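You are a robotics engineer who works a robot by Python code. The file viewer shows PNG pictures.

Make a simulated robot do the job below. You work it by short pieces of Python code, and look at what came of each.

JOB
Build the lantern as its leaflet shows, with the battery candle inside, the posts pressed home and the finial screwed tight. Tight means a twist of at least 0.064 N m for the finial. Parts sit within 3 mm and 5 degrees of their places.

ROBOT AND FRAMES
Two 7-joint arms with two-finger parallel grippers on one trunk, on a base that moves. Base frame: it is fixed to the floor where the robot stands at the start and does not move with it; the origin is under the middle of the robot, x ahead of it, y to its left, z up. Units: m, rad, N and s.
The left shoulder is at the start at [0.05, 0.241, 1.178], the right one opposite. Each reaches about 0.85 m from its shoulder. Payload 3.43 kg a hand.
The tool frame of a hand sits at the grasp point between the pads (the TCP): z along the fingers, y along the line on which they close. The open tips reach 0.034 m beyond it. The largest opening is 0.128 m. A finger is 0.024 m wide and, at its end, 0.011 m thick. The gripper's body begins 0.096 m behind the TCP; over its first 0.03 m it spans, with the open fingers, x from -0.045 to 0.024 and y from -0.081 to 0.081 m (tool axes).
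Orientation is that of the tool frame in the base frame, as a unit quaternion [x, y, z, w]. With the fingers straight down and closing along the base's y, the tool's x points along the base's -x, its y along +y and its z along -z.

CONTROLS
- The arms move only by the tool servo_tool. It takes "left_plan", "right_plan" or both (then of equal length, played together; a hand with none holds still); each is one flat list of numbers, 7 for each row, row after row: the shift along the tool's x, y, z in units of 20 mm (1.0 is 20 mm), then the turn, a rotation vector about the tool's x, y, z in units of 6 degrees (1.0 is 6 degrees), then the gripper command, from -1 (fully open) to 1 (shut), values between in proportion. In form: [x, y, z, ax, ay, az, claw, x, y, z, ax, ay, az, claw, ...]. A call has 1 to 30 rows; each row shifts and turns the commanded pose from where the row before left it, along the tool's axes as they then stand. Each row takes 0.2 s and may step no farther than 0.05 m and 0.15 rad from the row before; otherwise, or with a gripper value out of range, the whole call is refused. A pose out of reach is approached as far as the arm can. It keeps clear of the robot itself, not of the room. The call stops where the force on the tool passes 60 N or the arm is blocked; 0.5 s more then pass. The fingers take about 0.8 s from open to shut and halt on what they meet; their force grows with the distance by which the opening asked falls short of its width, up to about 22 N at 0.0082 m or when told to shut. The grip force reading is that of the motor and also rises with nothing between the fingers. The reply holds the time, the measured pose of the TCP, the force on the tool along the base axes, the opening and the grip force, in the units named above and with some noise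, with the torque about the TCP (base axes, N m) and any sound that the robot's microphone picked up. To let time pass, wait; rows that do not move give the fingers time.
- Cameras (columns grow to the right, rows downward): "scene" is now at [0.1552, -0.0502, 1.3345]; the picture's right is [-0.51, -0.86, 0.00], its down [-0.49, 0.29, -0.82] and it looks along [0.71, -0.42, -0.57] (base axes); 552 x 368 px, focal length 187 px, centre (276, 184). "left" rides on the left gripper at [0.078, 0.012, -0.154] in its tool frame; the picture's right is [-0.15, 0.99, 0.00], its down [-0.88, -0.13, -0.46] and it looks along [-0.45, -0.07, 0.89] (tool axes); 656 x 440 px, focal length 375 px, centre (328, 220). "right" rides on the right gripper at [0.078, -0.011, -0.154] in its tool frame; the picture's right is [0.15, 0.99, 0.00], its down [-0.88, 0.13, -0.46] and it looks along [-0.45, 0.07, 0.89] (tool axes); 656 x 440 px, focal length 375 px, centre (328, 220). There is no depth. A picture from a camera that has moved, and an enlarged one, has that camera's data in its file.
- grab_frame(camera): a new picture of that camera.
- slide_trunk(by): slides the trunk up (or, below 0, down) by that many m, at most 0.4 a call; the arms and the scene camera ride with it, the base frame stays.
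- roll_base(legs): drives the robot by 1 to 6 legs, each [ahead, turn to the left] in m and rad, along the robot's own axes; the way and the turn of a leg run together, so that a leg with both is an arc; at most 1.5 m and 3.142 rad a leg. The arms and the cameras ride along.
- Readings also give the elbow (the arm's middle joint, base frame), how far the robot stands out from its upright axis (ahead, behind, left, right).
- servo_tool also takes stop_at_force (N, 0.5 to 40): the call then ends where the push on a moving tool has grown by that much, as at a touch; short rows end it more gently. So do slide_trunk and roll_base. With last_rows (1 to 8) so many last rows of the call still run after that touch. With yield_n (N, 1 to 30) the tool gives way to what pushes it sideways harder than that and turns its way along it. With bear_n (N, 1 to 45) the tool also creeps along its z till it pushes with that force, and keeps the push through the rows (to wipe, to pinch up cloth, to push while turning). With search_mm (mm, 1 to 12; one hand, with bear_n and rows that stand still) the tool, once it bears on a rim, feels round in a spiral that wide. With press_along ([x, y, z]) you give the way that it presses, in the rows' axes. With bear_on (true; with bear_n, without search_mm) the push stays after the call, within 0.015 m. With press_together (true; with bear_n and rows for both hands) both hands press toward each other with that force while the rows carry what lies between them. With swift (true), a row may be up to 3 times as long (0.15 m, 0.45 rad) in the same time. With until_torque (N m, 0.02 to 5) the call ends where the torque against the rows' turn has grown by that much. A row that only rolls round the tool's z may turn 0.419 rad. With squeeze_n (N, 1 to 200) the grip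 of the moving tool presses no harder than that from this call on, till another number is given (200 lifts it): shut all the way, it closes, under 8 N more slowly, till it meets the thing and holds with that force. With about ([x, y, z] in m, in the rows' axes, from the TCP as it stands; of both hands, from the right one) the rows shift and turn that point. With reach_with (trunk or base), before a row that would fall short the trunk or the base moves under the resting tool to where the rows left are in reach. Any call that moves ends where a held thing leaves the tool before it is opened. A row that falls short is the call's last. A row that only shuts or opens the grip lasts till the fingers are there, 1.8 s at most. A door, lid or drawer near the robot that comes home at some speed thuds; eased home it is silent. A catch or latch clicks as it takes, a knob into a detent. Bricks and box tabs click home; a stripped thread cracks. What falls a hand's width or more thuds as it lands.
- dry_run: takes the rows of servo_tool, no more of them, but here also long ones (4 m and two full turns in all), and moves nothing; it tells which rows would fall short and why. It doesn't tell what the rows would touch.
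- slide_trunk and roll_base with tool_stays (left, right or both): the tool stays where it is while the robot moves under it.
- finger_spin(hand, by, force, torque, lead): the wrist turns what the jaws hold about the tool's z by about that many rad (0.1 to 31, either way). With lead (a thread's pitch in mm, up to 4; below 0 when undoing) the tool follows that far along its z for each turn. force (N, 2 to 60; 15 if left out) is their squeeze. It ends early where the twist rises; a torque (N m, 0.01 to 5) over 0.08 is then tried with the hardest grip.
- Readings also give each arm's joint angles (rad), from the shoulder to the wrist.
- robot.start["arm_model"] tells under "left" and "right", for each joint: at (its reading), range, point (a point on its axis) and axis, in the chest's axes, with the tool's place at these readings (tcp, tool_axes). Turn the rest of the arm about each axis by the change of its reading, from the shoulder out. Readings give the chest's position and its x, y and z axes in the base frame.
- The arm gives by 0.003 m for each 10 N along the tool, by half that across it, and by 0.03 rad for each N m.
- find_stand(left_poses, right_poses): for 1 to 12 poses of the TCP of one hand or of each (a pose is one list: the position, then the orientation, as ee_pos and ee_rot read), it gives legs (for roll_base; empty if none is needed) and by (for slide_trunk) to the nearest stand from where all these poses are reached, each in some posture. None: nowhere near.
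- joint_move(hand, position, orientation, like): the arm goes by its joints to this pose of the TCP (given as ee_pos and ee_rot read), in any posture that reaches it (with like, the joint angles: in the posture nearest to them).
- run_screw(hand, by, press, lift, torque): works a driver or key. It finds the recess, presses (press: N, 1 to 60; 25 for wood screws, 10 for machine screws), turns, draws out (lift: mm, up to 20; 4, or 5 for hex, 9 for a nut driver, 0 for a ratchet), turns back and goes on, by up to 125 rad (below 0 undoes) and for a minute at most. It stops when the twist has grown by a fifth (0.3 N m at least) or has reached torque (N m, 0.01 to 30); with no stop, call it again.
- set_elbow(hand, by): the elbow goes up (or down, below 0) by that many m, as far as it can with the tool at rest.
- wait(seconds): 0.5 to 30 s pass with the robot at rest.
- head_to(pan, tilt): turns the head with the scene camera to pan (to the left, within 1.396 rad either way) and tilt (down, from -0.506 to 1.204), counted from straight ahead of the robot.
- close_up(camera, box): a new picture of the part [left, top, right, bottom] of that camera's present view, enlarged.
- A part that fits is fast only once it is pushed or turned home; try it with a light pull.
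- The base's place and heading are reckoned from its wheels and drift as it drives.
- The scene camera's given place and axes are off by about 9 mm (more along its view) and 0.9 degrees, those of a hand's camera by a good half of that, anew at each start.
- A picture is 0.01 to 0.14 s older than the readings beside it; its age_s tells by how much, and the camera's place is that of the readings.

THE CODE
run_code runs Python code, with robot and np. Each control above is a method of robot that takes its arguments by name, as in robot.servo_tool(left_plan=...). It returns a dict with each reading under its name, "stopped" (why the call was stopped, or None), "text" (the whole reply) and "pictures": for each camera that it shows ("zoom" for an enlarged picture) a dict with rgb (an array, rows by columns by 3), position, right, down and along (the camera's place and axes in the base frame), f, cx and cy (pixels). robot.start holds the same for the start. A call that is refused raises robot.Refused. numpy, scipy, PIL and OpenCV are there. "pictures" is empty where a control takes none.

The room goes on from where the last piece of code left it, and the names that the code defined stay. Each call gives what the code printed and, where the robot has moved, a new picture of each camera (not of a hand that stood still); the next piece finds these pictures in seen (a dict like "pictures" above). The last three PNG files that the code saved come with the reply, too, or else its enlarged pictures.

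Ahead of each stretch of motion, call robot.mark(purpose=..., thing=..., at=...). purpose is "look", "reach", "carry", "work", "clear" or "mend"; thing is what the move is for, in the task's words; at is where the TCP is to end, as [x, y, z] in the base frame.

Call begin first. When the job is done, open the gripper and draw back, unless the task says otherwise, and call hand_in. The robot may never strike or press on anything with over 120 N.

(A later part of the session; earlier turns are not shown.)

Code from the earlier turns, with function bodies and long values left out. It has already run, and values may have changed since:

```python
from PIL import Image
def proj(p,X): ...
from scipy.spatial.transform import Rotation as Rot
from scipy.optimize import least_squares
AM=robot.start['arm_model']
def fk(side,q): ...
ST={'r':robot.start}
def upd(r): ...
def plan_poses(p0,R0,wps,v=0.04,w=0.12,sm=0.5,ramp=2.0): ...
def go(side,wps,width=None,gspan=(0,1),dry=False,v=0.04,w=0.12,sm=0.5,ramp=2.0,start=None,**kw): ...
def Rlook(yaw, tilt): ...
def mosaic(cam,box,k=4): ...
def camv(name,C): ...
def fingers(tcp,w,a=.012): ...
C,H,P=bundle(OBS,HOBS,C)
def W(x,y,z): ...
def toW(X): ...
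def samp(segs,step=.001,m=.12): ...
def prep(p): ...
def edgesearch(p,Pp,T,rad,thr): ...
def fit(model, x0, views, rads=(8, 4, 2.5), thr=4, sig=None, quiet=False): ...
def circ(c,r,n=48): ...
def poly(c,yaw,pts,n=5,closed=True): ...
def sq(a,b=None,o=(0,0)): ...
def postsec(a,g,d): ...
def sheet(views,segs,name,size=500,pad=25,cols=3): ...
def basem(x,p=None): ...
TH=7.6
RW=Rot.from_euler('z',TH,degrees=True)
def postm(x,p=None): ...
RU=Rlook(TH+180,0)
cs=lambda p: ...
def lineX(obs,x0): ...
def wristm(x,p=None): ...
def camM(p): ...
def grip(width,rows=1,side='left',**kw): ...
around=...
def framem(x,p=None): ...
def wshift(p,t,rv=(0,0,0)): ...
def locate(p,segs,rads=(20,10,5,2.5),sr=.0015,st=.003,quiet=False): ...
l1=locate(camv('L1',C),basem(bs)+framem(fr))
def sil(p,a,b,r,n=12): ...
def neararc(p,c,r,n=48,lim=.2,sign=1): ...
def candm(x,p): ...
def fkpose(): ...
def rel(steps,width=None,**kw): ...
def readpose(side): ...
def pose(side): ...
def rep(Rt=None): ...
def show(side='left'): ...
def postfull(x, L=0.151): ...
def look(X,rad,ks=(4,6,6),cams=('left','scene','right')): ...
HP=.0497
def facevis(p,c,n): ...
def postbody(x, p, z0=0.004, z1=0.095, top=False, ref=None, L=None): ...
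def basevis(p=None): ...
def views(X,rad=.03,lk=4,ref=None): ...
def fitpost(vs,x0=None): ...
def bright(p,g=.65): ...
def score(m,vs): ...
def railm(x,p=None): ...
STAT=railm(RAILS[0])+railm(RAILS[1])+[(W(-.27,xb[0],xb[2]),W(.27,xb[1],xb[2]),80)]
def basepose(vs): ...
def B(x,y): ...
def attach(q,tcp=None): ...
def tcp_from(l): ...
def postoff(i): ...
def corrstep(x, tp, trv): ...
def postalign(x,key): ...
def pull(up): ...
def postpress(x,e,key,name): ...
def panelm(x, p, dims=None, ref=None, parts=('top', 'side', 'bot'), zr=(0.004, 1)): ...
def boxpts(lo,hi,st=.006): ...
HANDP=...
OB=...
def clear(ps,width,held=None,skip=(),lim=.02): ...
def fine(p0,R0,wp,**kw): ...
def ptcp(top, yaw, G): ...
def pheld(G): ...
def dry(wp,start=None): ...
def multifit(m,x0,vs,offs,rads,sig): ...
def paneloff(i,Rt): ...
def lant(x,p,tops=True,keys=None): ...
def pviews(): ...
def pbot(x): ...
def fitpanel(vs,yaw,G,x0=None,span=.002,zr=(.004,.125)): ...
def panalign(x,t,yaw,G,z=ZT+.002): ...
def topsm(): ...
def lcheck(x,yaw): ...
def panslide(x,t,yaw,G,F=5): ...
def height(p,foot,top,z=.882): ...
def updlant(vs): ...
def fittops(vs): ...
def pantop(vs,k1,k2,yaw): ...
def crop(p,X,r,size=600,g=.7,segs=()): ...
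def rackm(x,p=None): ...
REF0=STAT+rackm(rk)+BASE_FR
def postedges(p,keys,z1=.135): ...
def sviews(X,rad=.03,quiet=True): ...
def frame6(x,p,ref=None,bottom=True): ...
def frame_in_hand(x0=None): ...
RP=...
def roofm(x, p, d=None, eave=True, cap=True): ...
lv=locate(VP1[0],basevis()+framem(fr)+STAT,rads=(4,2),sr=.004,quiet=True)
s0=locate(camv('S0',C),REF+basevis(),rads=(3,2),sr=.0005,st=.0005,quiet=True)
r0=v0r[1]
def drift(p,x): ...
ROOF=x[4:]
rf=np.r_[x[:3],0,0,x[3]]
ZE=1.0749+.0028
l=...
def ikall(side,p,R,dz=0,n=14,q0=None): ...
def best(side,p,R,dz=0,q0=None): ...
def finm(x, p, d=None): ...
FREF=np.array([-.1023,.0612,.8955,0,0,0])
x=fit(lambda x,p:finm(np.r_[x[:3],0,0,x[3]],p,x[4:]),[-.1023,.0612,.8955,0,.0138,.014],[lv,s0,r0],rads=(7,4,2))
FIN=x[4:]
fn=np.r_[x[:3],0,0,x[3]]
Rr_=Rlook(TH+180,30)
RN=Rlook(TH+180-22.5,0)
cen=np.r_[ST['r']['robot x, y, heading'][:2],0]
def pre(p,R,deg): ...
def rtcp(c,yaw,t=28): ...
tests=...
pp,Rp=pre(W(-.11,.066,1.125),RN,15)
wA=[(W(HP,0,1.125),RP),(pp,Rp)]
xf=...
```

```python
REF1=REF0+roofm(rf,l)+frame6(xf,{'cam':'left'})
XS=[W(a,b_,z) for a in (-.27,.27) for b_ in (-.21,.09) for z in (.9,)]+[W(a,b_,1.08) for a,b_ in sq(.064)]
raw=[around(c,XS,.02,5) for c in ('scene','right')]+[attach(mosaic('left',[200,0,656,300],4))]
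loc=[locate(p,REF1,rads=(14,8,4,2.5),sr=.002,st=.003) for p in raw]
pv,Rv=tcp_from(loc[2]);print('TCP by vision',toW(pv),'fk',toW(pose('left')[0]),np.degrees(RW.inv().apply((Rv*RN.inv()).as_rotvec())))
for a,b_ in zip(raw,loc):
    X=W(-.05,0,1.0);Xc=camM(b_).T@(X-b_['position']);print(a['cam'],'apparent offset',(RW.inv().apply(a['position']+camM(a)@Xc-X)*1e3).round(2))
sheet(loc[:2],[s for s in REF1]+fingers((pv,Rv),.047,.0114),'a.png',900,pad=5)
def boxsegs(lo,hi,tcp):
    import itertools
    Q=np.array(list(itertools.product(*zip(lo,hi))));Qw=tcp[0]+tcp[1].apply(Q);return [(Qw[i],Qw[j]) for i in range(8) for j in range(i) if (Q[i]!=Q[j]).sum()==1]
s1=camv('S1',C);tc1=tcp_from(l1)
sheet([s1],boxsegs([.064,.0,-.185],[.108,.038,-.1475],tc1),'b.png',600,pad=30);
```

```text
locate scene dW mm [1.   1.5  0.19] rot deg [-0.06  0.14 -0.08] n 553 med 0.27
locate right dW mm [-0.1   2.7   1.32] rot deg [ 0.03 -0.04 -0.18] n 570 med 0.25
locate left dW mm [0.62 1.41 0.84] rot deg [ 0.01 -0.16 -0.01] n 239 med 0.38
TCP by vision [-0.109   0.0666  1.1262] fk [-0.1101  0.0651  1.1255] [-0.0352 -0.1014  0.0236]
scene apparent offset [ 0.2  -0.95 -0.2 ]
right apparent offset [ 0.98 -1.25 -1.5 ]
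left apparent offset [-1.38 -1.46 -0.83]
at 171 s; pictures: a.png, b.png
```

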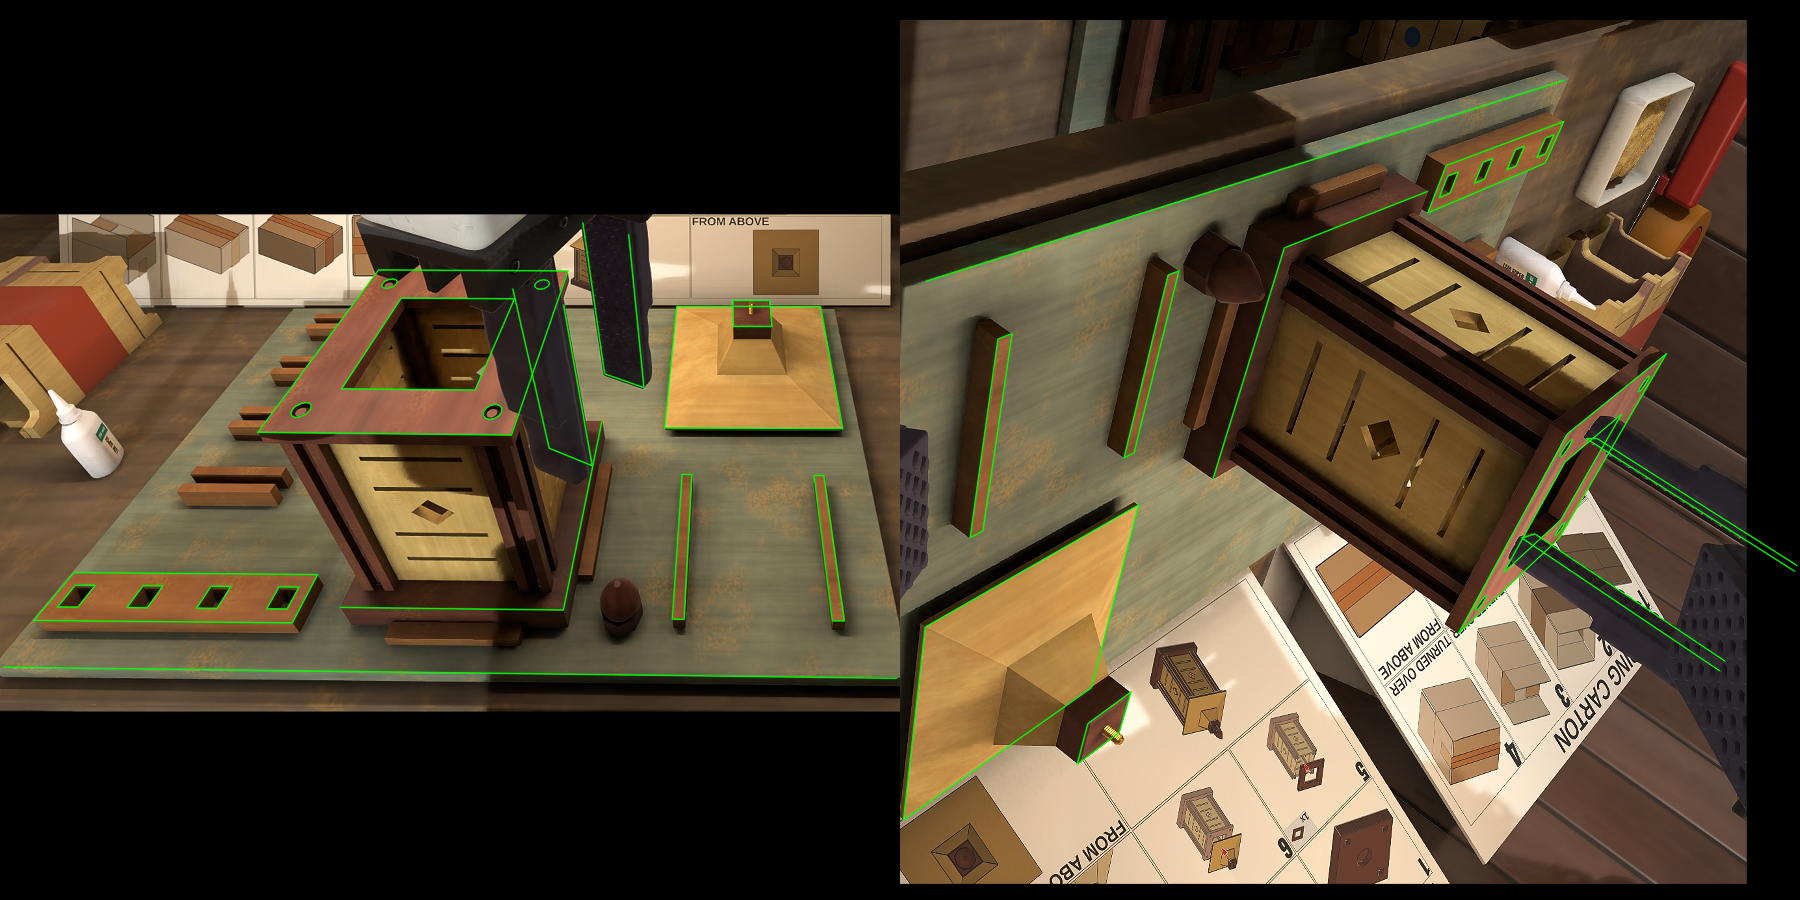

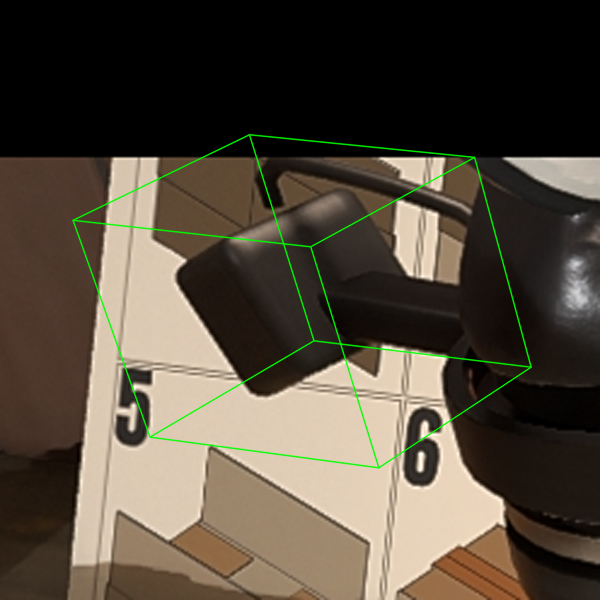

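```python
HANDP['cam']=boxpts([.066,-.004,-.19],[.104,.036,-.146])
FO=np.array([.0012,.0014,.0005])
wB=[(W(-.109,.064,1.0),RN),(W(*(np.r_[fn[:2],.948]-FO)),RN)]
clear(fine(*pose('left'),wB+[(W(*fn[:2],.935),RN)]),.04)
if dry(plan_poses(*pose('left'),wB)+[(W(*fn[:2],.932),RN)]):
    go('left',wB,width=.04,v=.03);rep(RN)
    REF2=REF0+frame6(xf,{'cam':'left'})
    def sviews(X,rad=.03,quiet=True,ref=None):
        X=list(X)+[W(a,b,.9166) for a in (-.07,.07) for b in (-.06,.08)]+[W(.26,.07,.904),W(-.22,.06,.9),W(-.22,-.02,.9)]
        return [locate(around(c,X,rad,6),REF2 if ref is None else ref,rads=(10,5,2.5),sr=.001,st=.002,quiet=quiet) for c in ('scene','right')]
    vs=sviews([W(a,b_,1.11) for a,b_ in sq(.064)],quiet=False)
    l=attach(mosaic('left',[180,80,560,340],4));l=locate(l,finm(fn,l)+STAT,rads=(20,10,5,2.5));pv,Rv=tcp_from(l);print('TCP by vision',toW(pv),fn[:3])
    Image.fromarray(np.concatenate([crop(vs[1],W(-.04,.02,1.085),.06,600,.6,boxsegs([.066,-.004,-.19],[.104,.036,-.146],(pv,Rv))),crop(vs[1],W(*fn[:2],.92),.04,600,.6,fingers((pv,Rv),.0414,.0114)),crop(l,W(*fn[:2],.91),.04,600,.7,[s[:2] for s in finm(fn,l)+STAT]+fingers((pv,Rv),.0414,.0114))],1)).save('a.png')
```

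```text
clear: [(('fing', 'finial'), np.float64(0.6), 16), (('flange', 'frame'), np.float64(2.3), 20), (('fing', 'board'), np.float64(5.4), 20), (('cam', 'frame'), np.float64(6.0), 20), (('body', 'frame'), np.float64(9.4), 20), (('cam', 'pinFR'), np.float64(11.1), 20), (('flange', 'postFR'), np.float64(11.3), 20), (('flange', 'pinFR'), np.float64(13.0), 20), (('fing', 'base'), np.float64(14.2), 20), (('body', 'postFR'), np.float64(14.7), 20), (('cam', 'postFR'), np.float64(15.2), 20), (('cam', 'rightp'), np.float64(16.0), 20), (('cam', 'front'), np.float64(17.2), 20), (('flange', 'rightp'), np.float64(19.0), 20)]
  dry: every row is in reach
t 172.9 stop None | F [-0.2, 0.2, 0.5] M [0.04, -0.02, 0.01] w 0.0394 gf 0.1 q [-0.932, 2.306, 0.895, 2.346, 1.765, -1.169, -0.201] chest [0.5827, 0.1857, 1.1772]
  readW [-0.1031  0.0612  0.9491] fkW [-0.1031  0.0605  0.9479] roterrW [-0.03 -0.11  0.08] [ 0.1  -0.09  0.12] elbowW [0.173 0.03  1.296] FW [-0.2  0.2  0.5]
locate scene dW mm [ 1.    0.81 -0.04] rot deg [ 0.    0.11 -0.04] n 405 med 0.36
locate right dW mm [0.   1.76 0.6 ] rot deg [ 0.06 -0.09 -0.13] n 400 med 0.38
locate left dW mm [ 0.69  0.65 -0.97] rot deg [-0.   -0.   -0.01] n 10 med 0.07
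TCP by vision [-0.1024  0.0612  0.9469] [-0.102   0.0612  0.8949]
at 173 s; pictures: scene, left, a.png
```

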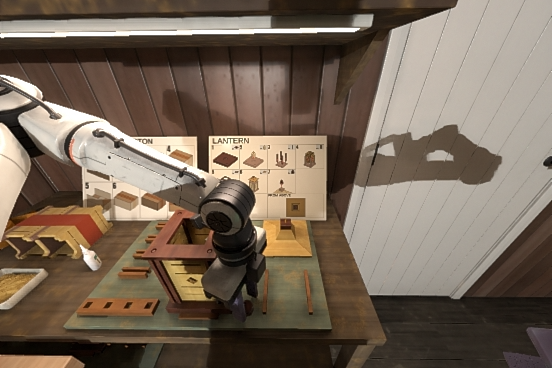

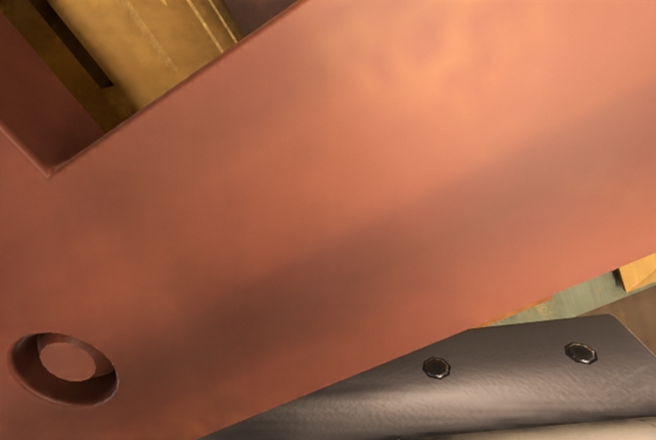

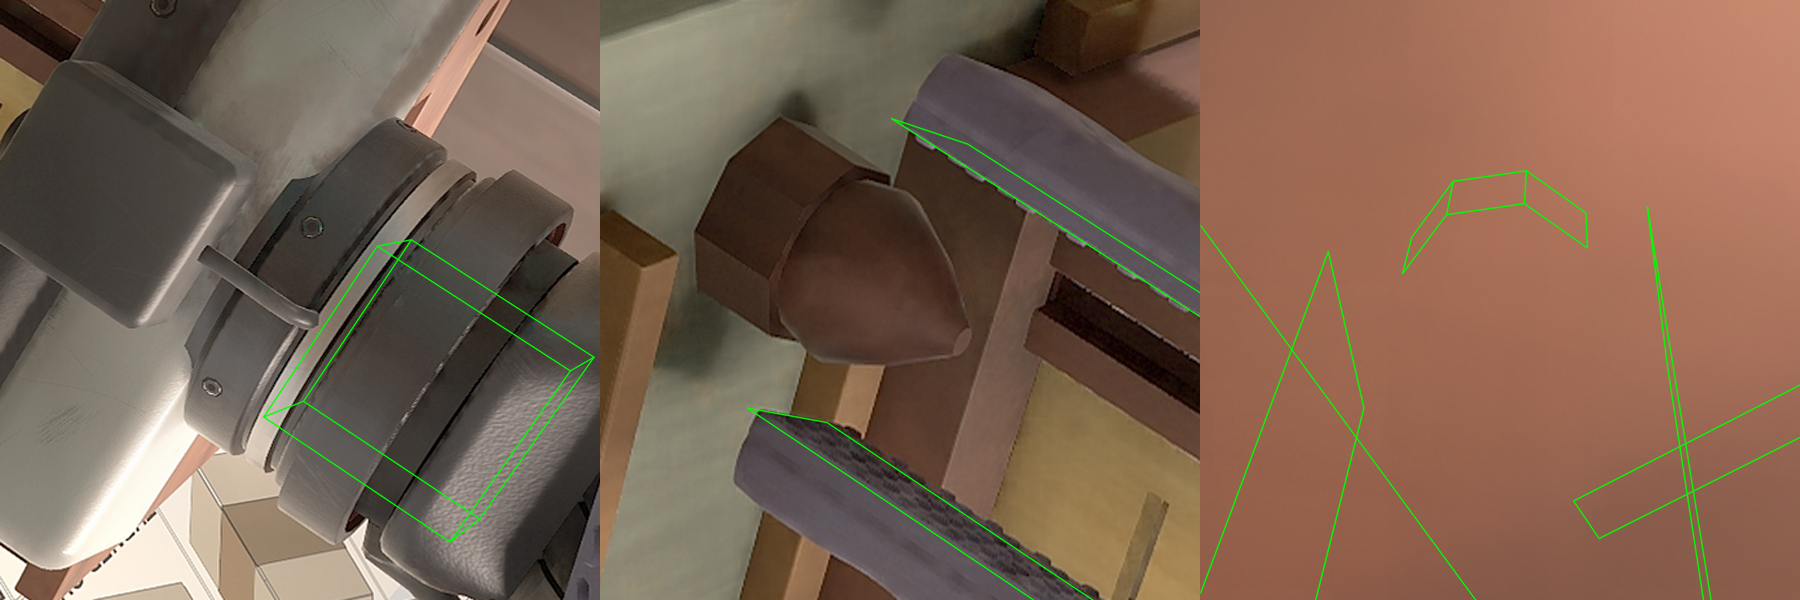

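```python
from PIL import Image
print(OB); print({k:(v.min(0),v.max(0)) for k,v in HANDP.items()})
for c in ('scene','right'):
    Image.fromarray(robot.grab_frame(camera=c)['pictures'][c]['rgb']).save(c+'_now.png')
```

```text
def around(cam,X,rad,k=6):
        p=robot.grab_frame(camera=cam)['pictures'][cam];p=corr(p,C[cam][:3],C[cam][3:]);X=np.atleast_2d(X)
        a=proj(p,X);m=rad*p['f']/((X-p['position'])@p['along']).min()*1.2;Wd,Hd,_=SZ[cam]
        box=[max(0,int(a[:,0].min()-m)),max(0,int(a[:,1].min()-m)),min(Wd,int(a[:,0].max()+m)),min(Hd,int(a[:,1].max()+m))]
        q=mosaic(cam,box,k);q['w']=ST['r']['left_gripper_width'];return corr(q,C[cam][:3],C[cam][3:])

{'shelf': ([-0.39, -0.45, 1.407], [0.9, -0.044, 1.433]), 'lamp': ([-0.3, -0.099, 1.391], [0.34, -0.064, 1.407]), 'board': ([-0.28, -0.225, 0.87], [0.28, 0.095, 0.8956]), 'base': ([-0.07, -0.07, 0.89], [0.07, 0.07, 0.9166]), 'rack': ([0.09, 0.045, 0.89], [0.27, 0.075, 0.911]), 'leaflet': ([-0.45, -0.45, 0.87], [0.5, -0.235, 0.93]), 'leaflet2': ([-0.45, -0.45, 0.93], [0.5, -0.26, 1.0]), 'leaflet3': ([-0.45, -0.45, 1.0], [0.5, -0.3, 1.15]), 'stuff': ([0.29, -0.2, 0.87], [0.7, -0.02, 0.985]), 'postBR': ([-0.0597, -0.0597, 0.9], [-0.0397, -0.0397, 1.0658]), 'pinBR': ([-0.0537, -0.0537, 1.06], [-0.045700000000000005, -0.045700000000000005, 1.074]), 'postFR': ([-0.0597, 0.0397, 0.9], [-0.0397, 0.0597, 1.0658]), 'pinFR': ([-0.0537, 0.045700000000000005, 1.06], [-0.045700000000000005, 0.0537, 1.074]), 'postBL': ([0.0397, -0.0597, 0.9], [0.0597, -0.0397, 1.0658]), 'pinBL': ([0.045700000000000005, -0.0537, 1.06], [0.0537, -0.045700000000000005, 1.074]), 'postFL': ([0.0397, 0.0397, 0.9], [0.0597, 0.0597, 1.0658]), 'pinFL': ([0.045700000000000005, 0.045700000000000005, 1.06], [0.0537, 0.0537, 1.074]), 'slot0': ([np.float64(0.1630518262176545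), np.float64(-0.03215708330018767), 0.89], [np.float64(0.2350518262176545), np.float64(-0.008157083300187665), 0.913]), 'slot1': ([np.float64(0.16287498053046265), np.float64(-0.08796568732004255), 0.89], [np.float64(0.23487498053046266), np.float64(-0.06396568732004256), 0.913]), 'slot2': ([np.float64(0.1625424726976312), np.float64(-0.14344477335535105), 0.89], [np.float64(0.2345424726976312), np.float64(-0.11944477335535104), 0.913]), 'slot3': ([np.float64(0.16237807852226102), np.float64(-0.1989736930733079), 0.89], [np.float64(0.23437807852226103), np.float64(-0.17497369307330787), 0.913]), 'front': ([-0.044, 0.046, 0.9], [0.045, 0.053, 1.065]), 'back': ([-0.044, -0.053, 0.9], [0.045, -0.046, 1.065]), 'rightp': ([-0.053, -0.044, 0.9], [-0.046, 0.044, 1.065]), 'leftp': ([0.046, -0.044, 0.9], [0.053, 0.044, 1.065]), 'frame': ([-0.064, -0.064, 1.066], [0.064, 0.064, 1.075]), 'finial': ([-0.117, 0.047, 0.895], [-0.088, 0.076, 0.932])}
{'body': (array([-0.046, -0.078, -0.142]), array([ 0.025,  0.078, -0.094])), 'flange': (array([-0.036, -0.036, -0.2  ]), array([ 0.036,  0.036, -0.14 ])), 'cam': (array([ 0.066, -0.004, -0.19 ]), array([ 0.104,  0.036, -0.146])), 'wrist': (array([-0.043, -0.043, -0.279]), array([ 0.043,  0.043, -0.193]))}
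at 173 s; pictures: scene_now.png, right_now.png
```

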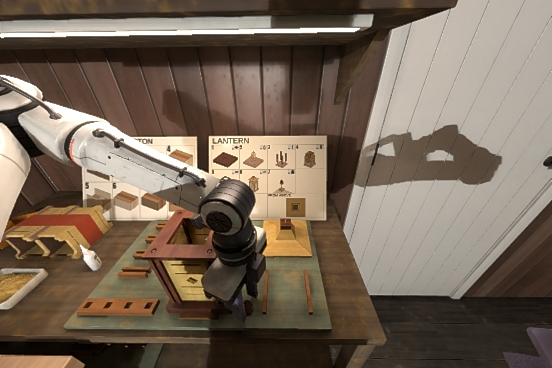

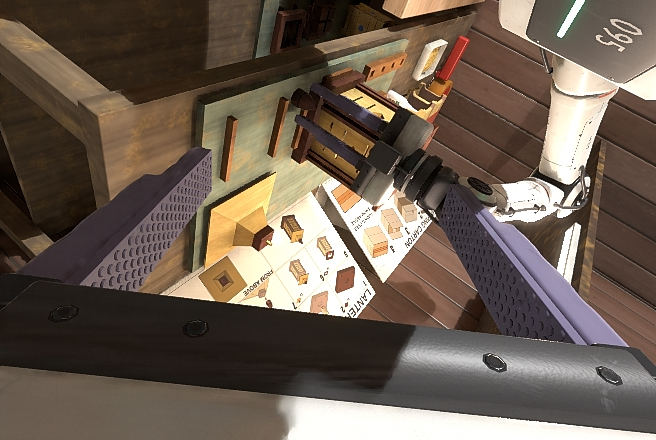

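```python
vs=sviews([W(*fn[:3])+[0,0,.02],W(-.04,.05,1.09)],.04)
pk,Rk=pose('left')
ims=[crop(vs[1],W(*fn[:3])+[0,0,.02],.04,600,.7,[s[:2] for s in finm(fn,vs[1])]),crop(vs[1],W(-.04,.05,1.09),.07,600,.7),crop(vs[0],W(-.04,.05,1.09),.08,600,.7)]
Image.fromarray(np.concatenate(ims,1)).save('a.png')
print(fn)
```

```text
[-0.102   0.0612  0.8949  0.      0.      0.0034]
at 173 s; pictures: a.png
```

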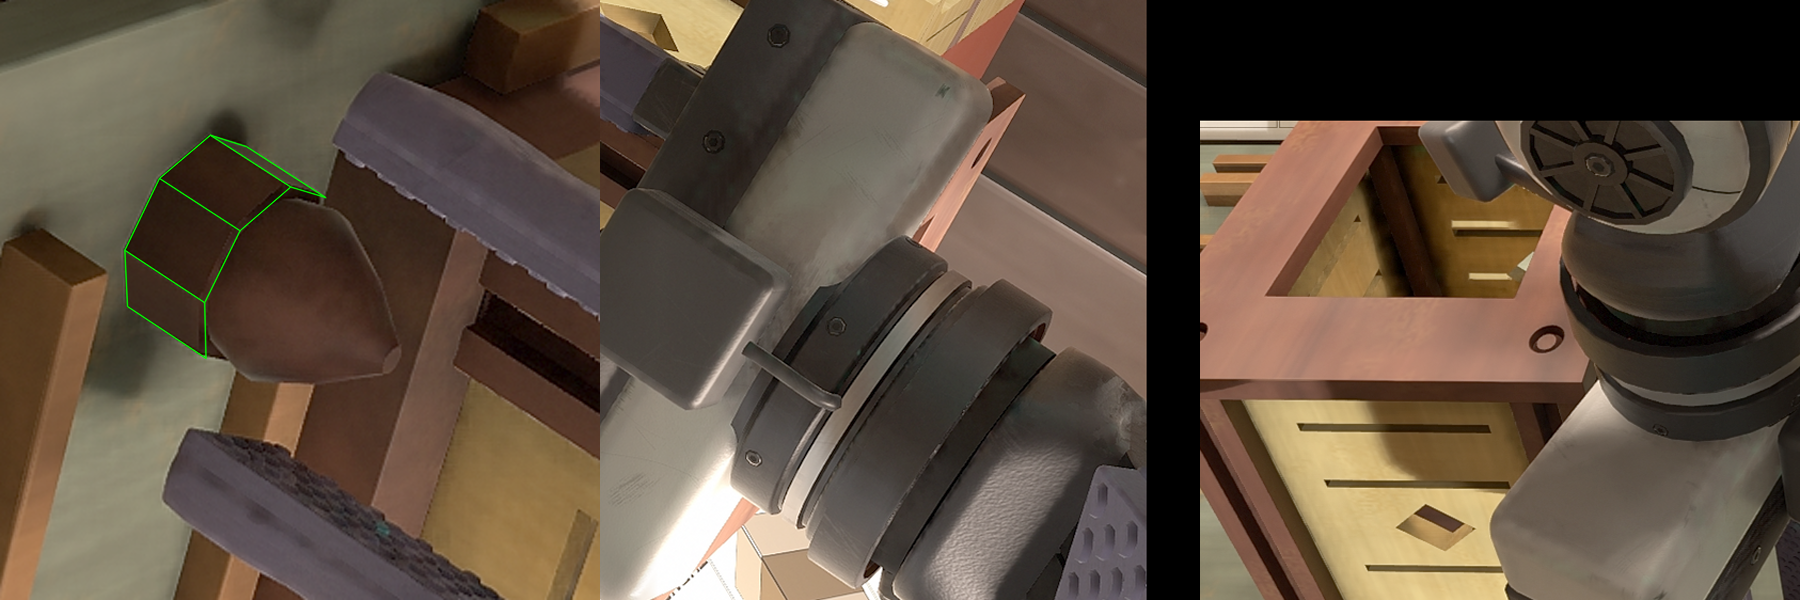

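```python
robot.mark(purpose='reach',thing='finial',at=[float(x) for x in W(-.102,.0612,.935)])
r=rel([(0,-.3,-7),(0,-.2,-6)],stop_at_force=4);rep(RN);print(r['stopped'])
if r['stopped'] is None:
    r=grip(0);rep(RN)
vs=sviews([W(*fn[:3])+[0,0,.02],W(-.04,.05,1.09)],.04)
ims=[crop(vs[1],W(*fn[:3])+[0,0,.02],.04,600,.7,[s[:2] for s in finm(fn,vs[1])]),crop(vs[1],W(-.04,.05,1.09),.07,600,.7),crop(vs[0],W(-.04,.05,1.09),.08,600,.7)]
Image.fromarray(np.concatenate(ims,1)).save('a.png')
```

```text
t 173.8 stop None | F [-1.0, 1.2, 0.1] M [0.02, 0.02, 0.0] w 0.0394 gf 0.1 q [-0.962, 2.32, 0.871, 2.346, 1.721, -1.138, -0.182] chest [0.5827, 0.1857, 1.1773]
  readW [-0.1039  0.0597  0.9338] fkW [-0.1033  0.0611  0.9341] roterrW [ 0.08 -0.14  0.2 ] [ 0.16 -0.14  0.08] elbowW [0.167 0.022 1.296] FW [-0.8  1.3  0.1]
None
t 174.6 stop None | F [1.0, -0.3, -0.3] M [0.04, 0.0, 0.03] w 0.0245 gf 21.5 q [-0.962, 2.318, 0.871, 2.346, 1.719, -1.138, -0.182] chest [0.5827, 0.1857, 1.1772]
  readW [-0.1039  0.0597  0.9338] fkW [-0.1032  0.0605  0.9341] roterrW [ 0.08 -0.14  0.2 ] [ 0.08 -0.07  0.13] elbowW [0.167 0.022 1.296] FW [ 1.  -0.4 -0.3]
  >> left_mean force: [-0.01, -0.12, 0.22]
at 175 s; pictures: scene, left, a.png
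```

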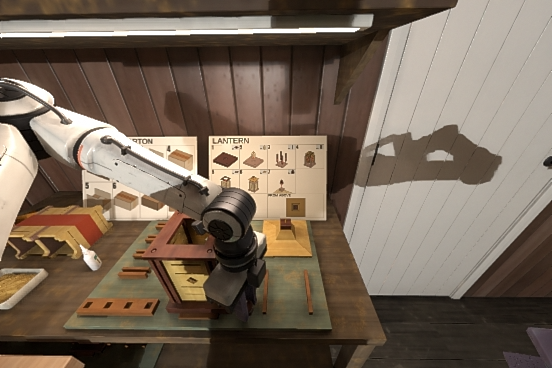

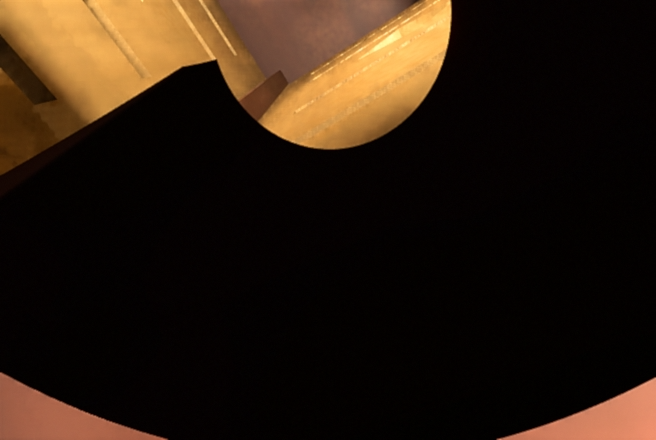

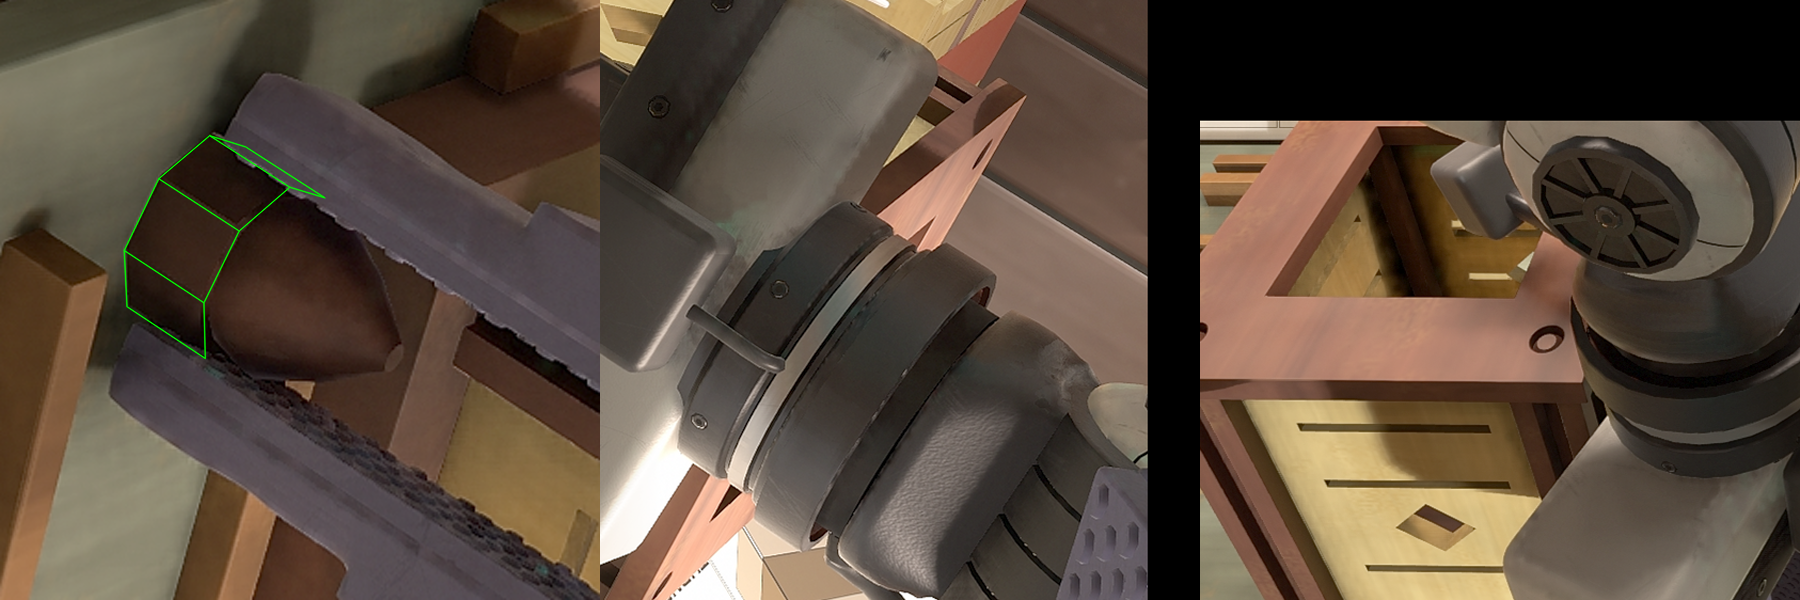

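```python
pg,Rg=pose('left');pgW=toW(pg).copy();print(pgW)
fheld=boxpts([-.0135,-.0135,0.003],[.0135,.0135,.040],.004)
FS=np.array([.138,-.005])
wpF=[(W(-.107,.064,.97),RN),(W(-.110,.068,1.06),RN),(W(-.10,.07,1.135),RN),(W(.02,.07,1.145),Rlook(TH+180-11,0)),(W(.138,.01,1.135),RU),(W(FS[0],FS[1],1.05),RU),(W(FS[0],FS[1],.942),RU)]
ps=plan_poses(*pose('left'),wpF,.04,.12,.5);print(len(ps))
clear(fine(*pose('left'),wpF),.0245,fheld,skip=('finial',))
dry(ps)
```

```text
[-0.1032  0.0605  0.9341]
19
  clear: [(('held', 'board'), np.float64(1.6), 0), (('flange', 'frame'), np.float64(4.6), 0), (('fing', 'board'), np.float64(7.6), 0), (('cam', 'frame'), np.float64(8.2), 0), (('body', 'frame'), np.float64(10.6), 0), (('held', 'slot0'), np.float64(11.6), 53), (('cam', 'pinFR'), np.float64(12.2), 0), (('fing', 'slot0'), np.float64(13.1), 55), (('flange', 'postFR'), np.float64(14.1), 0), (('flange', 'pinFR'), np.float64(14.8), 0), (('fing', 'base'), np.float64(15.6), 0), (('held', 'base'), np.float64(15.9), 0), (('body', 'postFR'), np.float64(16.1), 0), (('held', 'frame'), np.float64(16.7), 18), (('cam', 'postFR'), np.float64(17.5), 0), (('cam', 'rightp'), np.float64(18.2), 0), (('cam', 'front'), np.float64(19.5), 0)]
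  dry: every row is in reach
at 175 s; pictures: scene
```

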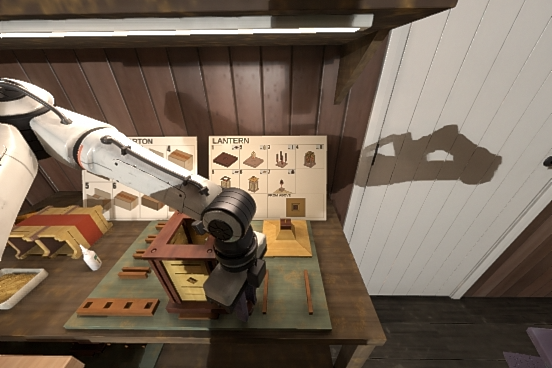

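```python
robot.mark(purpose='carry',thing='finial',at=[float(x) for x in W(FS[0],FS[1],.935)])
wpF=[(W(-.107,.064,.97),RN),(W(-.110,.068,1.06),RN),(W(-.10,.07,1.135),RN),(W(.02,.07,1.145),Rlook(TH+180-11,0)),(W(.138,.02,1.135),RU),(W(FS[0],FS[1],1.05),RU),(W(FS[0],FS[1],.942),RU)]
r=go('left',wpF);rep()
vs=sviews([W(FS[0],FS[1],.92)],.05)
l=attach(robot.grab_frame(camera='left')['pictures']['left']) if 'attach' in globals() else None
ims=[crop(v,W(FS[0],FS[1],.92),.05,600,.7) for v in vs]
Image.fromarray(np.concatenate(ims,1)).save('a.png')
```

```text
t 179.4 stop None | F [-0.3, 0.5, 0.1] M [0.01, 0.02, 0.02] w 0.0245 gf 21.9 q [0.7, 1.913, -0.867, 2.231, 1.698, -1.304, -0.742] chest [0.5826, 0.1861, 1.178]
  readW [ 0.1373 -0.0045  0.9425] fkW [ 0.1385 -0.0052  0.9427] roterrW [ 0.02  0.23 -0.03] [-0.02  0.11 -0.24] elbowW [0.339 0.205 1.254] FW [-0.2  0.5  0.1]
at 179 s; pictures: scene, left, a.png
```

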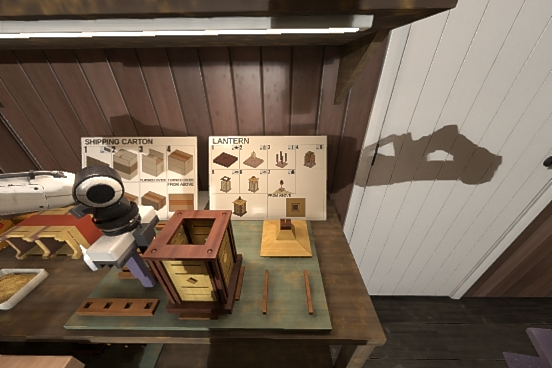

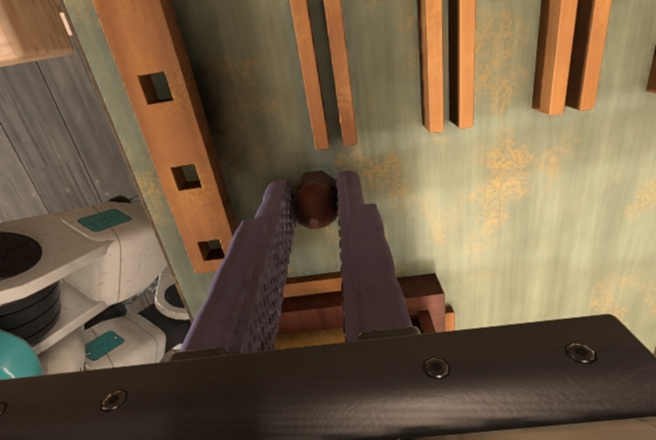

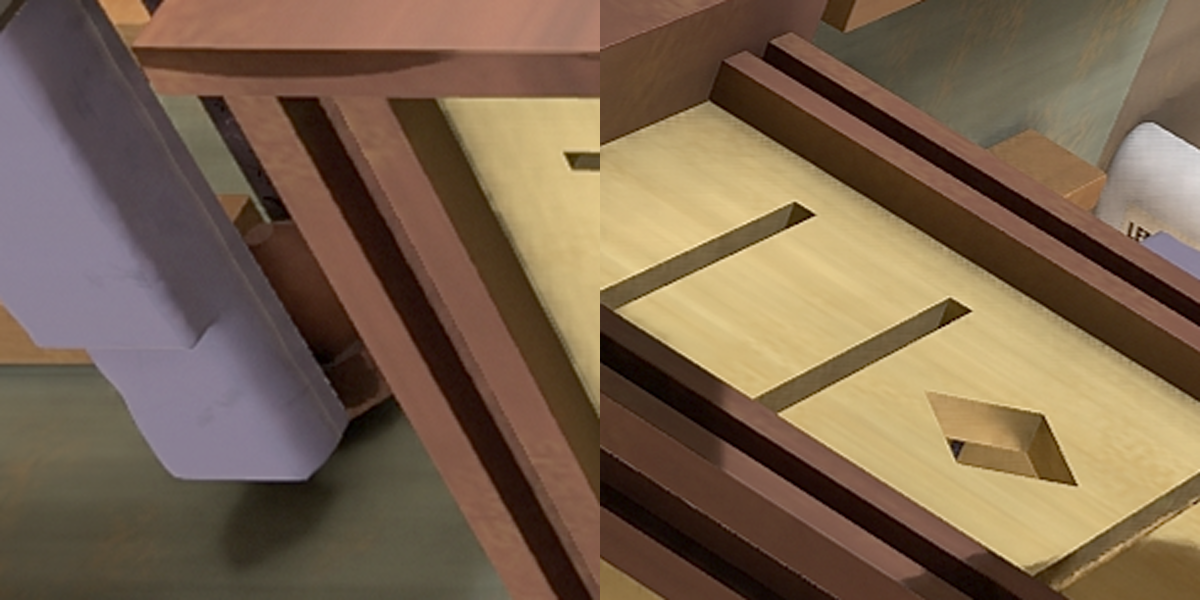

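```python
r=rel([(0,0,-4),(0,0,-2.5),(0,0,-1.5),(0,0,-1),(0,0,-1),(0,0,-1)],stop_at_force=2);rep();print(r['stopped'])
l=attach(mosaic('left',[250,140,380,260],6))
Image.fromarray(bright(l,.6)['rgb']).save('a.png')
```

```text
t 181.1 stop stopped in row 6 (left hand): the force on the tool changed by as much as was asked; the commanded pose now lies on the row's line, as far along as the tool got | F [0.0, 0.1, -0.1] M [0.02, -0.01, -0.03] w 0.0245 gf 21.7 q [0.688, 1.902, -0.883, 2.229, 1.677, -1.285, -0.735] chest [0.5826, 0.1861, 1.178]
  readW [ 0.1381 -0.0045  0.9336] fkW [ 0.1381 -0.0054  0.9342] roterrW [ 0.01  0.11 -0.03] [ 0.05  0.1  -0.22] elbowW [0.341 0.199 1.251] FW [ 0.   0.1 -0.1]
  >> stopped in row 6 (left hand): the force on the tool changed by as much as was asked; the commanded pose now lies on the row's line, as far along as the tool got
stopped in row 6 (left hand): the force on the tool changed by as much as was asked; the commanded pose now lies on the row's line, as far along as the tool got
at 181 s; pictures: scene, left, a.png
```

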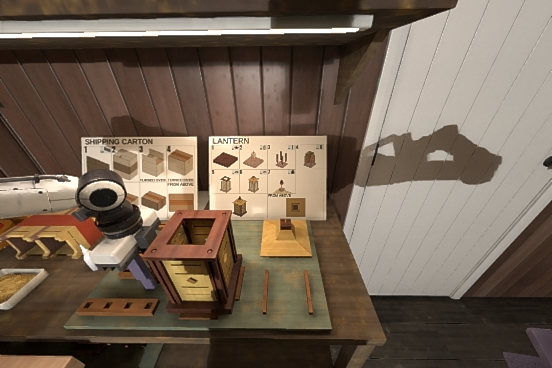

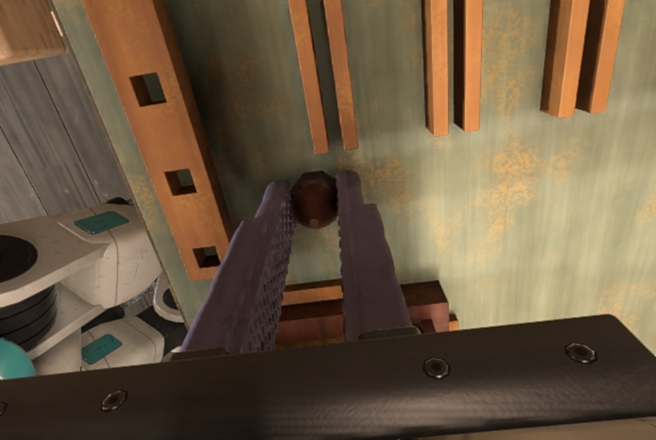

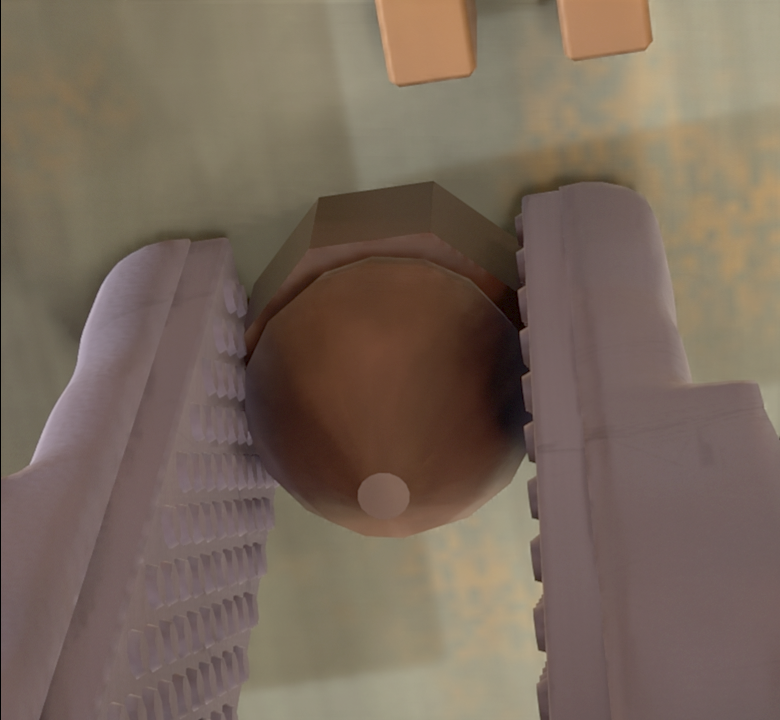

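```python
pS,RS=pose('left');pSW=toW(pS).copy();lS=l
FREF=np.r_[pSW[0],pSW[1],.895,0,0,np.radians(22.5)]
def fint(x,p):
    c=W(*x[:3]);R=RW*Rot.from_rotvec([x[3],x[4],0])
    return finm(x,p)+circ(c+R.apply([0,0,.0356]),R,.002,12) if False else finm(x,p)
lb=bright(l,.6)
x=fit(finm,FREF,[lb],rads=(16,8,4,2.5),sig=[.01,.01,.0002,.001,.001,.05]);print(x, np.degrees(x[3:]))
print('in tool',RS.inv().apply(W(*x[:3])-pS)*1e3)
print('tip proj',proj(l,W(*x[:3])+[0,0,.0356]))
sheet([lb],lambda p:[s[:2] for s in finm(x,p)]+fingers((pS,RS),.0245),'a.png',size=900,pad=-150)
```

```text
fit [(39, 43, 0.36)]
[ 0.1378 -0.0054  0.895   0.0003  0.0215  0.3889] [ 0.0153  1.2347 22.2804]
in tool [-0.1805  0.0275 39.2482]
tip proj [383.9631 495.3846]
at 181 s; pictures: a.png
```

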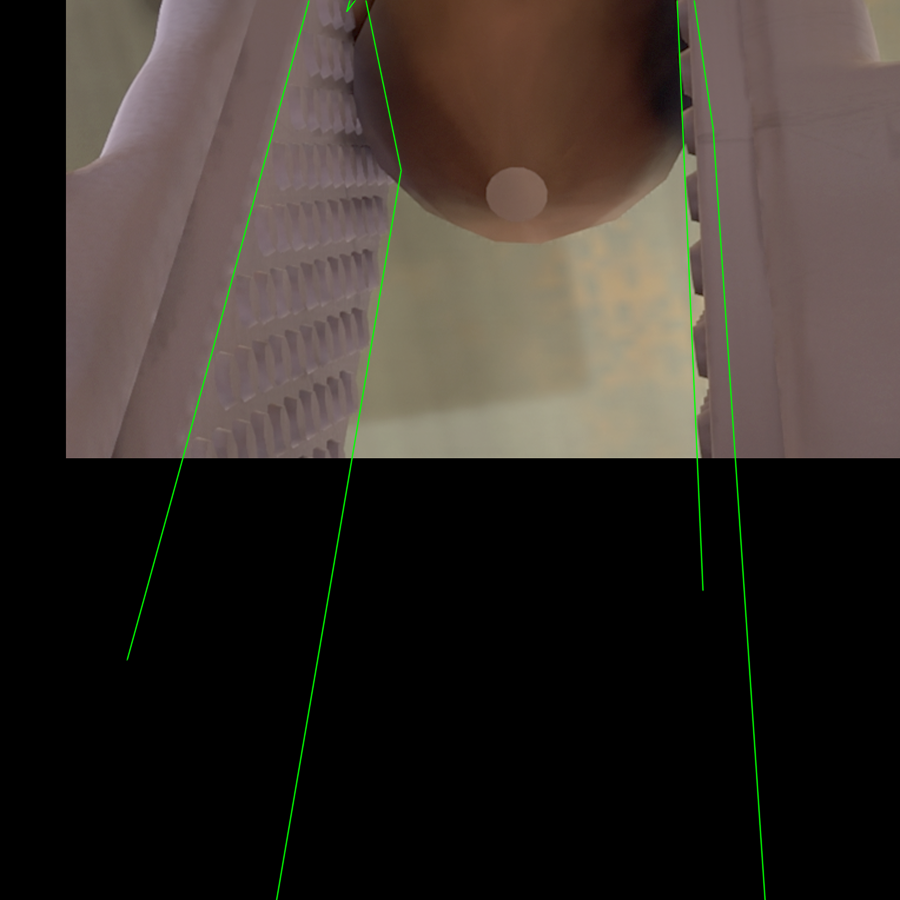

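```python
fn2=x.copy()
OB['finial']=([FS[0]-.0135,FS[1]-.0135,.895],[FS[0]+.0135,FS[1]+.0135,.932])
print(rf,ROOF,ZE)
pr,Rr=rtcp(rf[:3],np.degrees(rf[-1]));print(toW(pr))
wpR=[(W(FS[0],FS[1],.995),RU),(W(.115,-.125,1.03),RU),(W(-.07,-.143,1.045),Rlook(TH+180,20)),(pr+RW.apply([.006,0,.028]),Rr)]
ps=plan_poses(*pose('left'),wpR);print(len(ps))
clear(fine(*pose('left'),wpR),.048)
dry(ps)
pe,Re=rtcp([xf[0],xf[1],ZE],np.degrees(xf[5]));print(toW(pe))
full=wpR+[(pr,Rr),(pr+[0,0,.035],Rr),rtcp([-.175,-.01,1.07],0),rtcp([-.15,0,ZE+.022],0),(pe+[0,0,.011],Re),(pe,Re)]
dry(full)
print(best('left',pr,Rr),best('left',pe,Re))
```

```text
[-0.1906 -0.143   0.9059  0.      0.      0.0006] [0.0719 0.0161 0.0578] 1.0776999999999999
[-0.1767 -0.1429  0.9855]
14
  clear: [(('fing', 'board'), np.float64(7.9), 0), (('fing', 'finial'), np.float64(9.3), 4), (('fing', 'slot0'), np.float64(13.1), 0), (('fing', 'rack'), np.float64(15.3), 2)]
  dry: every row is in reach
[0.0136 0.0002 1.1573]
  dry: every row is in reach
(np.float64(0.21), array([-0.94,  2.35,  0.7 ,  1.64,  2.36, -0.8 , -0.76]), array([0.162, 0.023, 1.299])) (np.float64(-0.42), array([ 0.2 ,  2.83, -0.48,  2.05,  3.28, -1.14, -1.64]), array([0.161, 0.28 , 1.468]))
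at 181 s; pictures: scene
```

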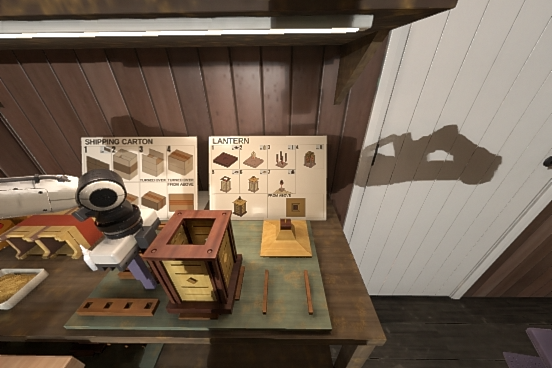

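```python
for t in (0,10,15,20,28):
    a=rtcp(rf[:3],0,t);b=rtcp([xf[0],xf[1],ZE+.015],0,t);c=rtcp([-.15,0,ZE+.022],0,t)
    print(t,'pick',best('left',*a));print('   via',best('left',*c));print('   seat',best('left',*b), best('left',*b,dz=.05))
```

```text
0 pick (np.float64(-0.05), array([-1.15,  2.62,  1.04,  1.38,  1.99, -1.35, -0.42]), array([ 0.069, -0.006,  1.282]))
   via (np.float64(0.12), array([-0.94,  2.44,  1.55,  1.73,  2.12, -1.86, -0.03]), array([0.132, 0.025, 1.325]))
   seat (np.float64(0.33), array([-0.11,  2.21,  0.59,  1.96,  2.32, -1.67, -0.48]), array([0.255, 0.15 , 1.368])) (np.float64(0.39), array([-0.22,  2.09,  0.63,  2.08,  2.2 , -1.62, -0.39]), array([0.268, 0.129, 1.385]))
10 pick (np.float64(0.04), array([-1.05,  2.52,  0.9 ,  1.5 ,  2.12, -1.13, -0.5 ]), array([0.105, 0.005, 1.298]))
   via (np.float64(0.26), array([-0.84,  2.3 ,  1.44,  1.83,  2.17, -1.67, -0.09]), array([0.178, 0.044, 1.324]))
   seat (np.float64(0.08), array([-0.84,  1.85,  1.56,  1.98,  2.14, -1.93, -0.28]), array([0.282, 0.092, 1.249])) (np.float64(-0.36), array([ 0.1 ,  2.92, -0.27,  2.1 ,  3.07, -1.05, -1.36]), array([0.121, 0.265, 1.53 ]))
15 pick (np.float64(0.11), array([-1.05,  2.45,  0.9 ,  1.55,  2.13, -1.06, -0.53]), array([0.127, 0.007, 1.292]))
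   via (np.float64(0.33), array([-0.73,  2.24,  1.32,  1.88,  2.22, -1.55, -0.15]), array([0.201, 0.06 , 1.328]))
   seat (np.float64(-0.26), array([ 0.2 ,  2.82, -0.25,  2.  ,  3.04, -1.21, -1.31]), array([0.159, 0.279, 1.469])) (np.float64(-0.05), array([ 0.2 ,  2.62, -0.2 ,  2.11,  2.8 , -1.09, -1.12]), array([0.209, 0.25 , 1.493]))
20 pick (np.float64(0.11), array([-0.94,  2.45,  0.72,  1.59,  2.3 , -0.9 , -0.66]), array([0.132, 0.018, 1.311]))
   via (np.float64(0.41), array([-0.73,  2.16,  1.32,  1.93,  2.22, -1.49, -0.16]), array([0.22 , 0.065, 1.314]))
   seat (np.float64(-0.3), array([ 0.2 ,  2.87, -0.36,  2.01,  3.17, -1.19, -1.47]), array([0.15 , 0.285, 1.472])) (np.float64(-0.14), array([ 0.2 ,  2.71, -0.33,  2.12,  2.99, -1.03, -1.35]), array([0.19 , 0.262, 1.505]))
28 pick (np.float64(0.21), array([-0.94,  2.35,  0.7 ,  1.64,  2.36, -0.8 , -0.77]), array([0.162, 0.023, 1.299]))
   via (np.float64(0.51), array([-0.63,  2.05,  1.19,  2.  ,  2.26, -1.35, -0.23]), array([0.251, 0.084, 1.302]))
   seat (np.float64(-0.45), array([ 0.2 ,  2.87, -0.49,  2.02,  3.31, -1.19, -1.65]), array([0.151, 0.286, 1.472])) (np.float64(-0.33), array([ 0.2 ,  2.74, -0.48,  2.12,  3.19, -1.02, -1.6 ]), array([0.185, 0.266, 1.507]))
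at 181 s; pictures: none, as the robot has not moved
```

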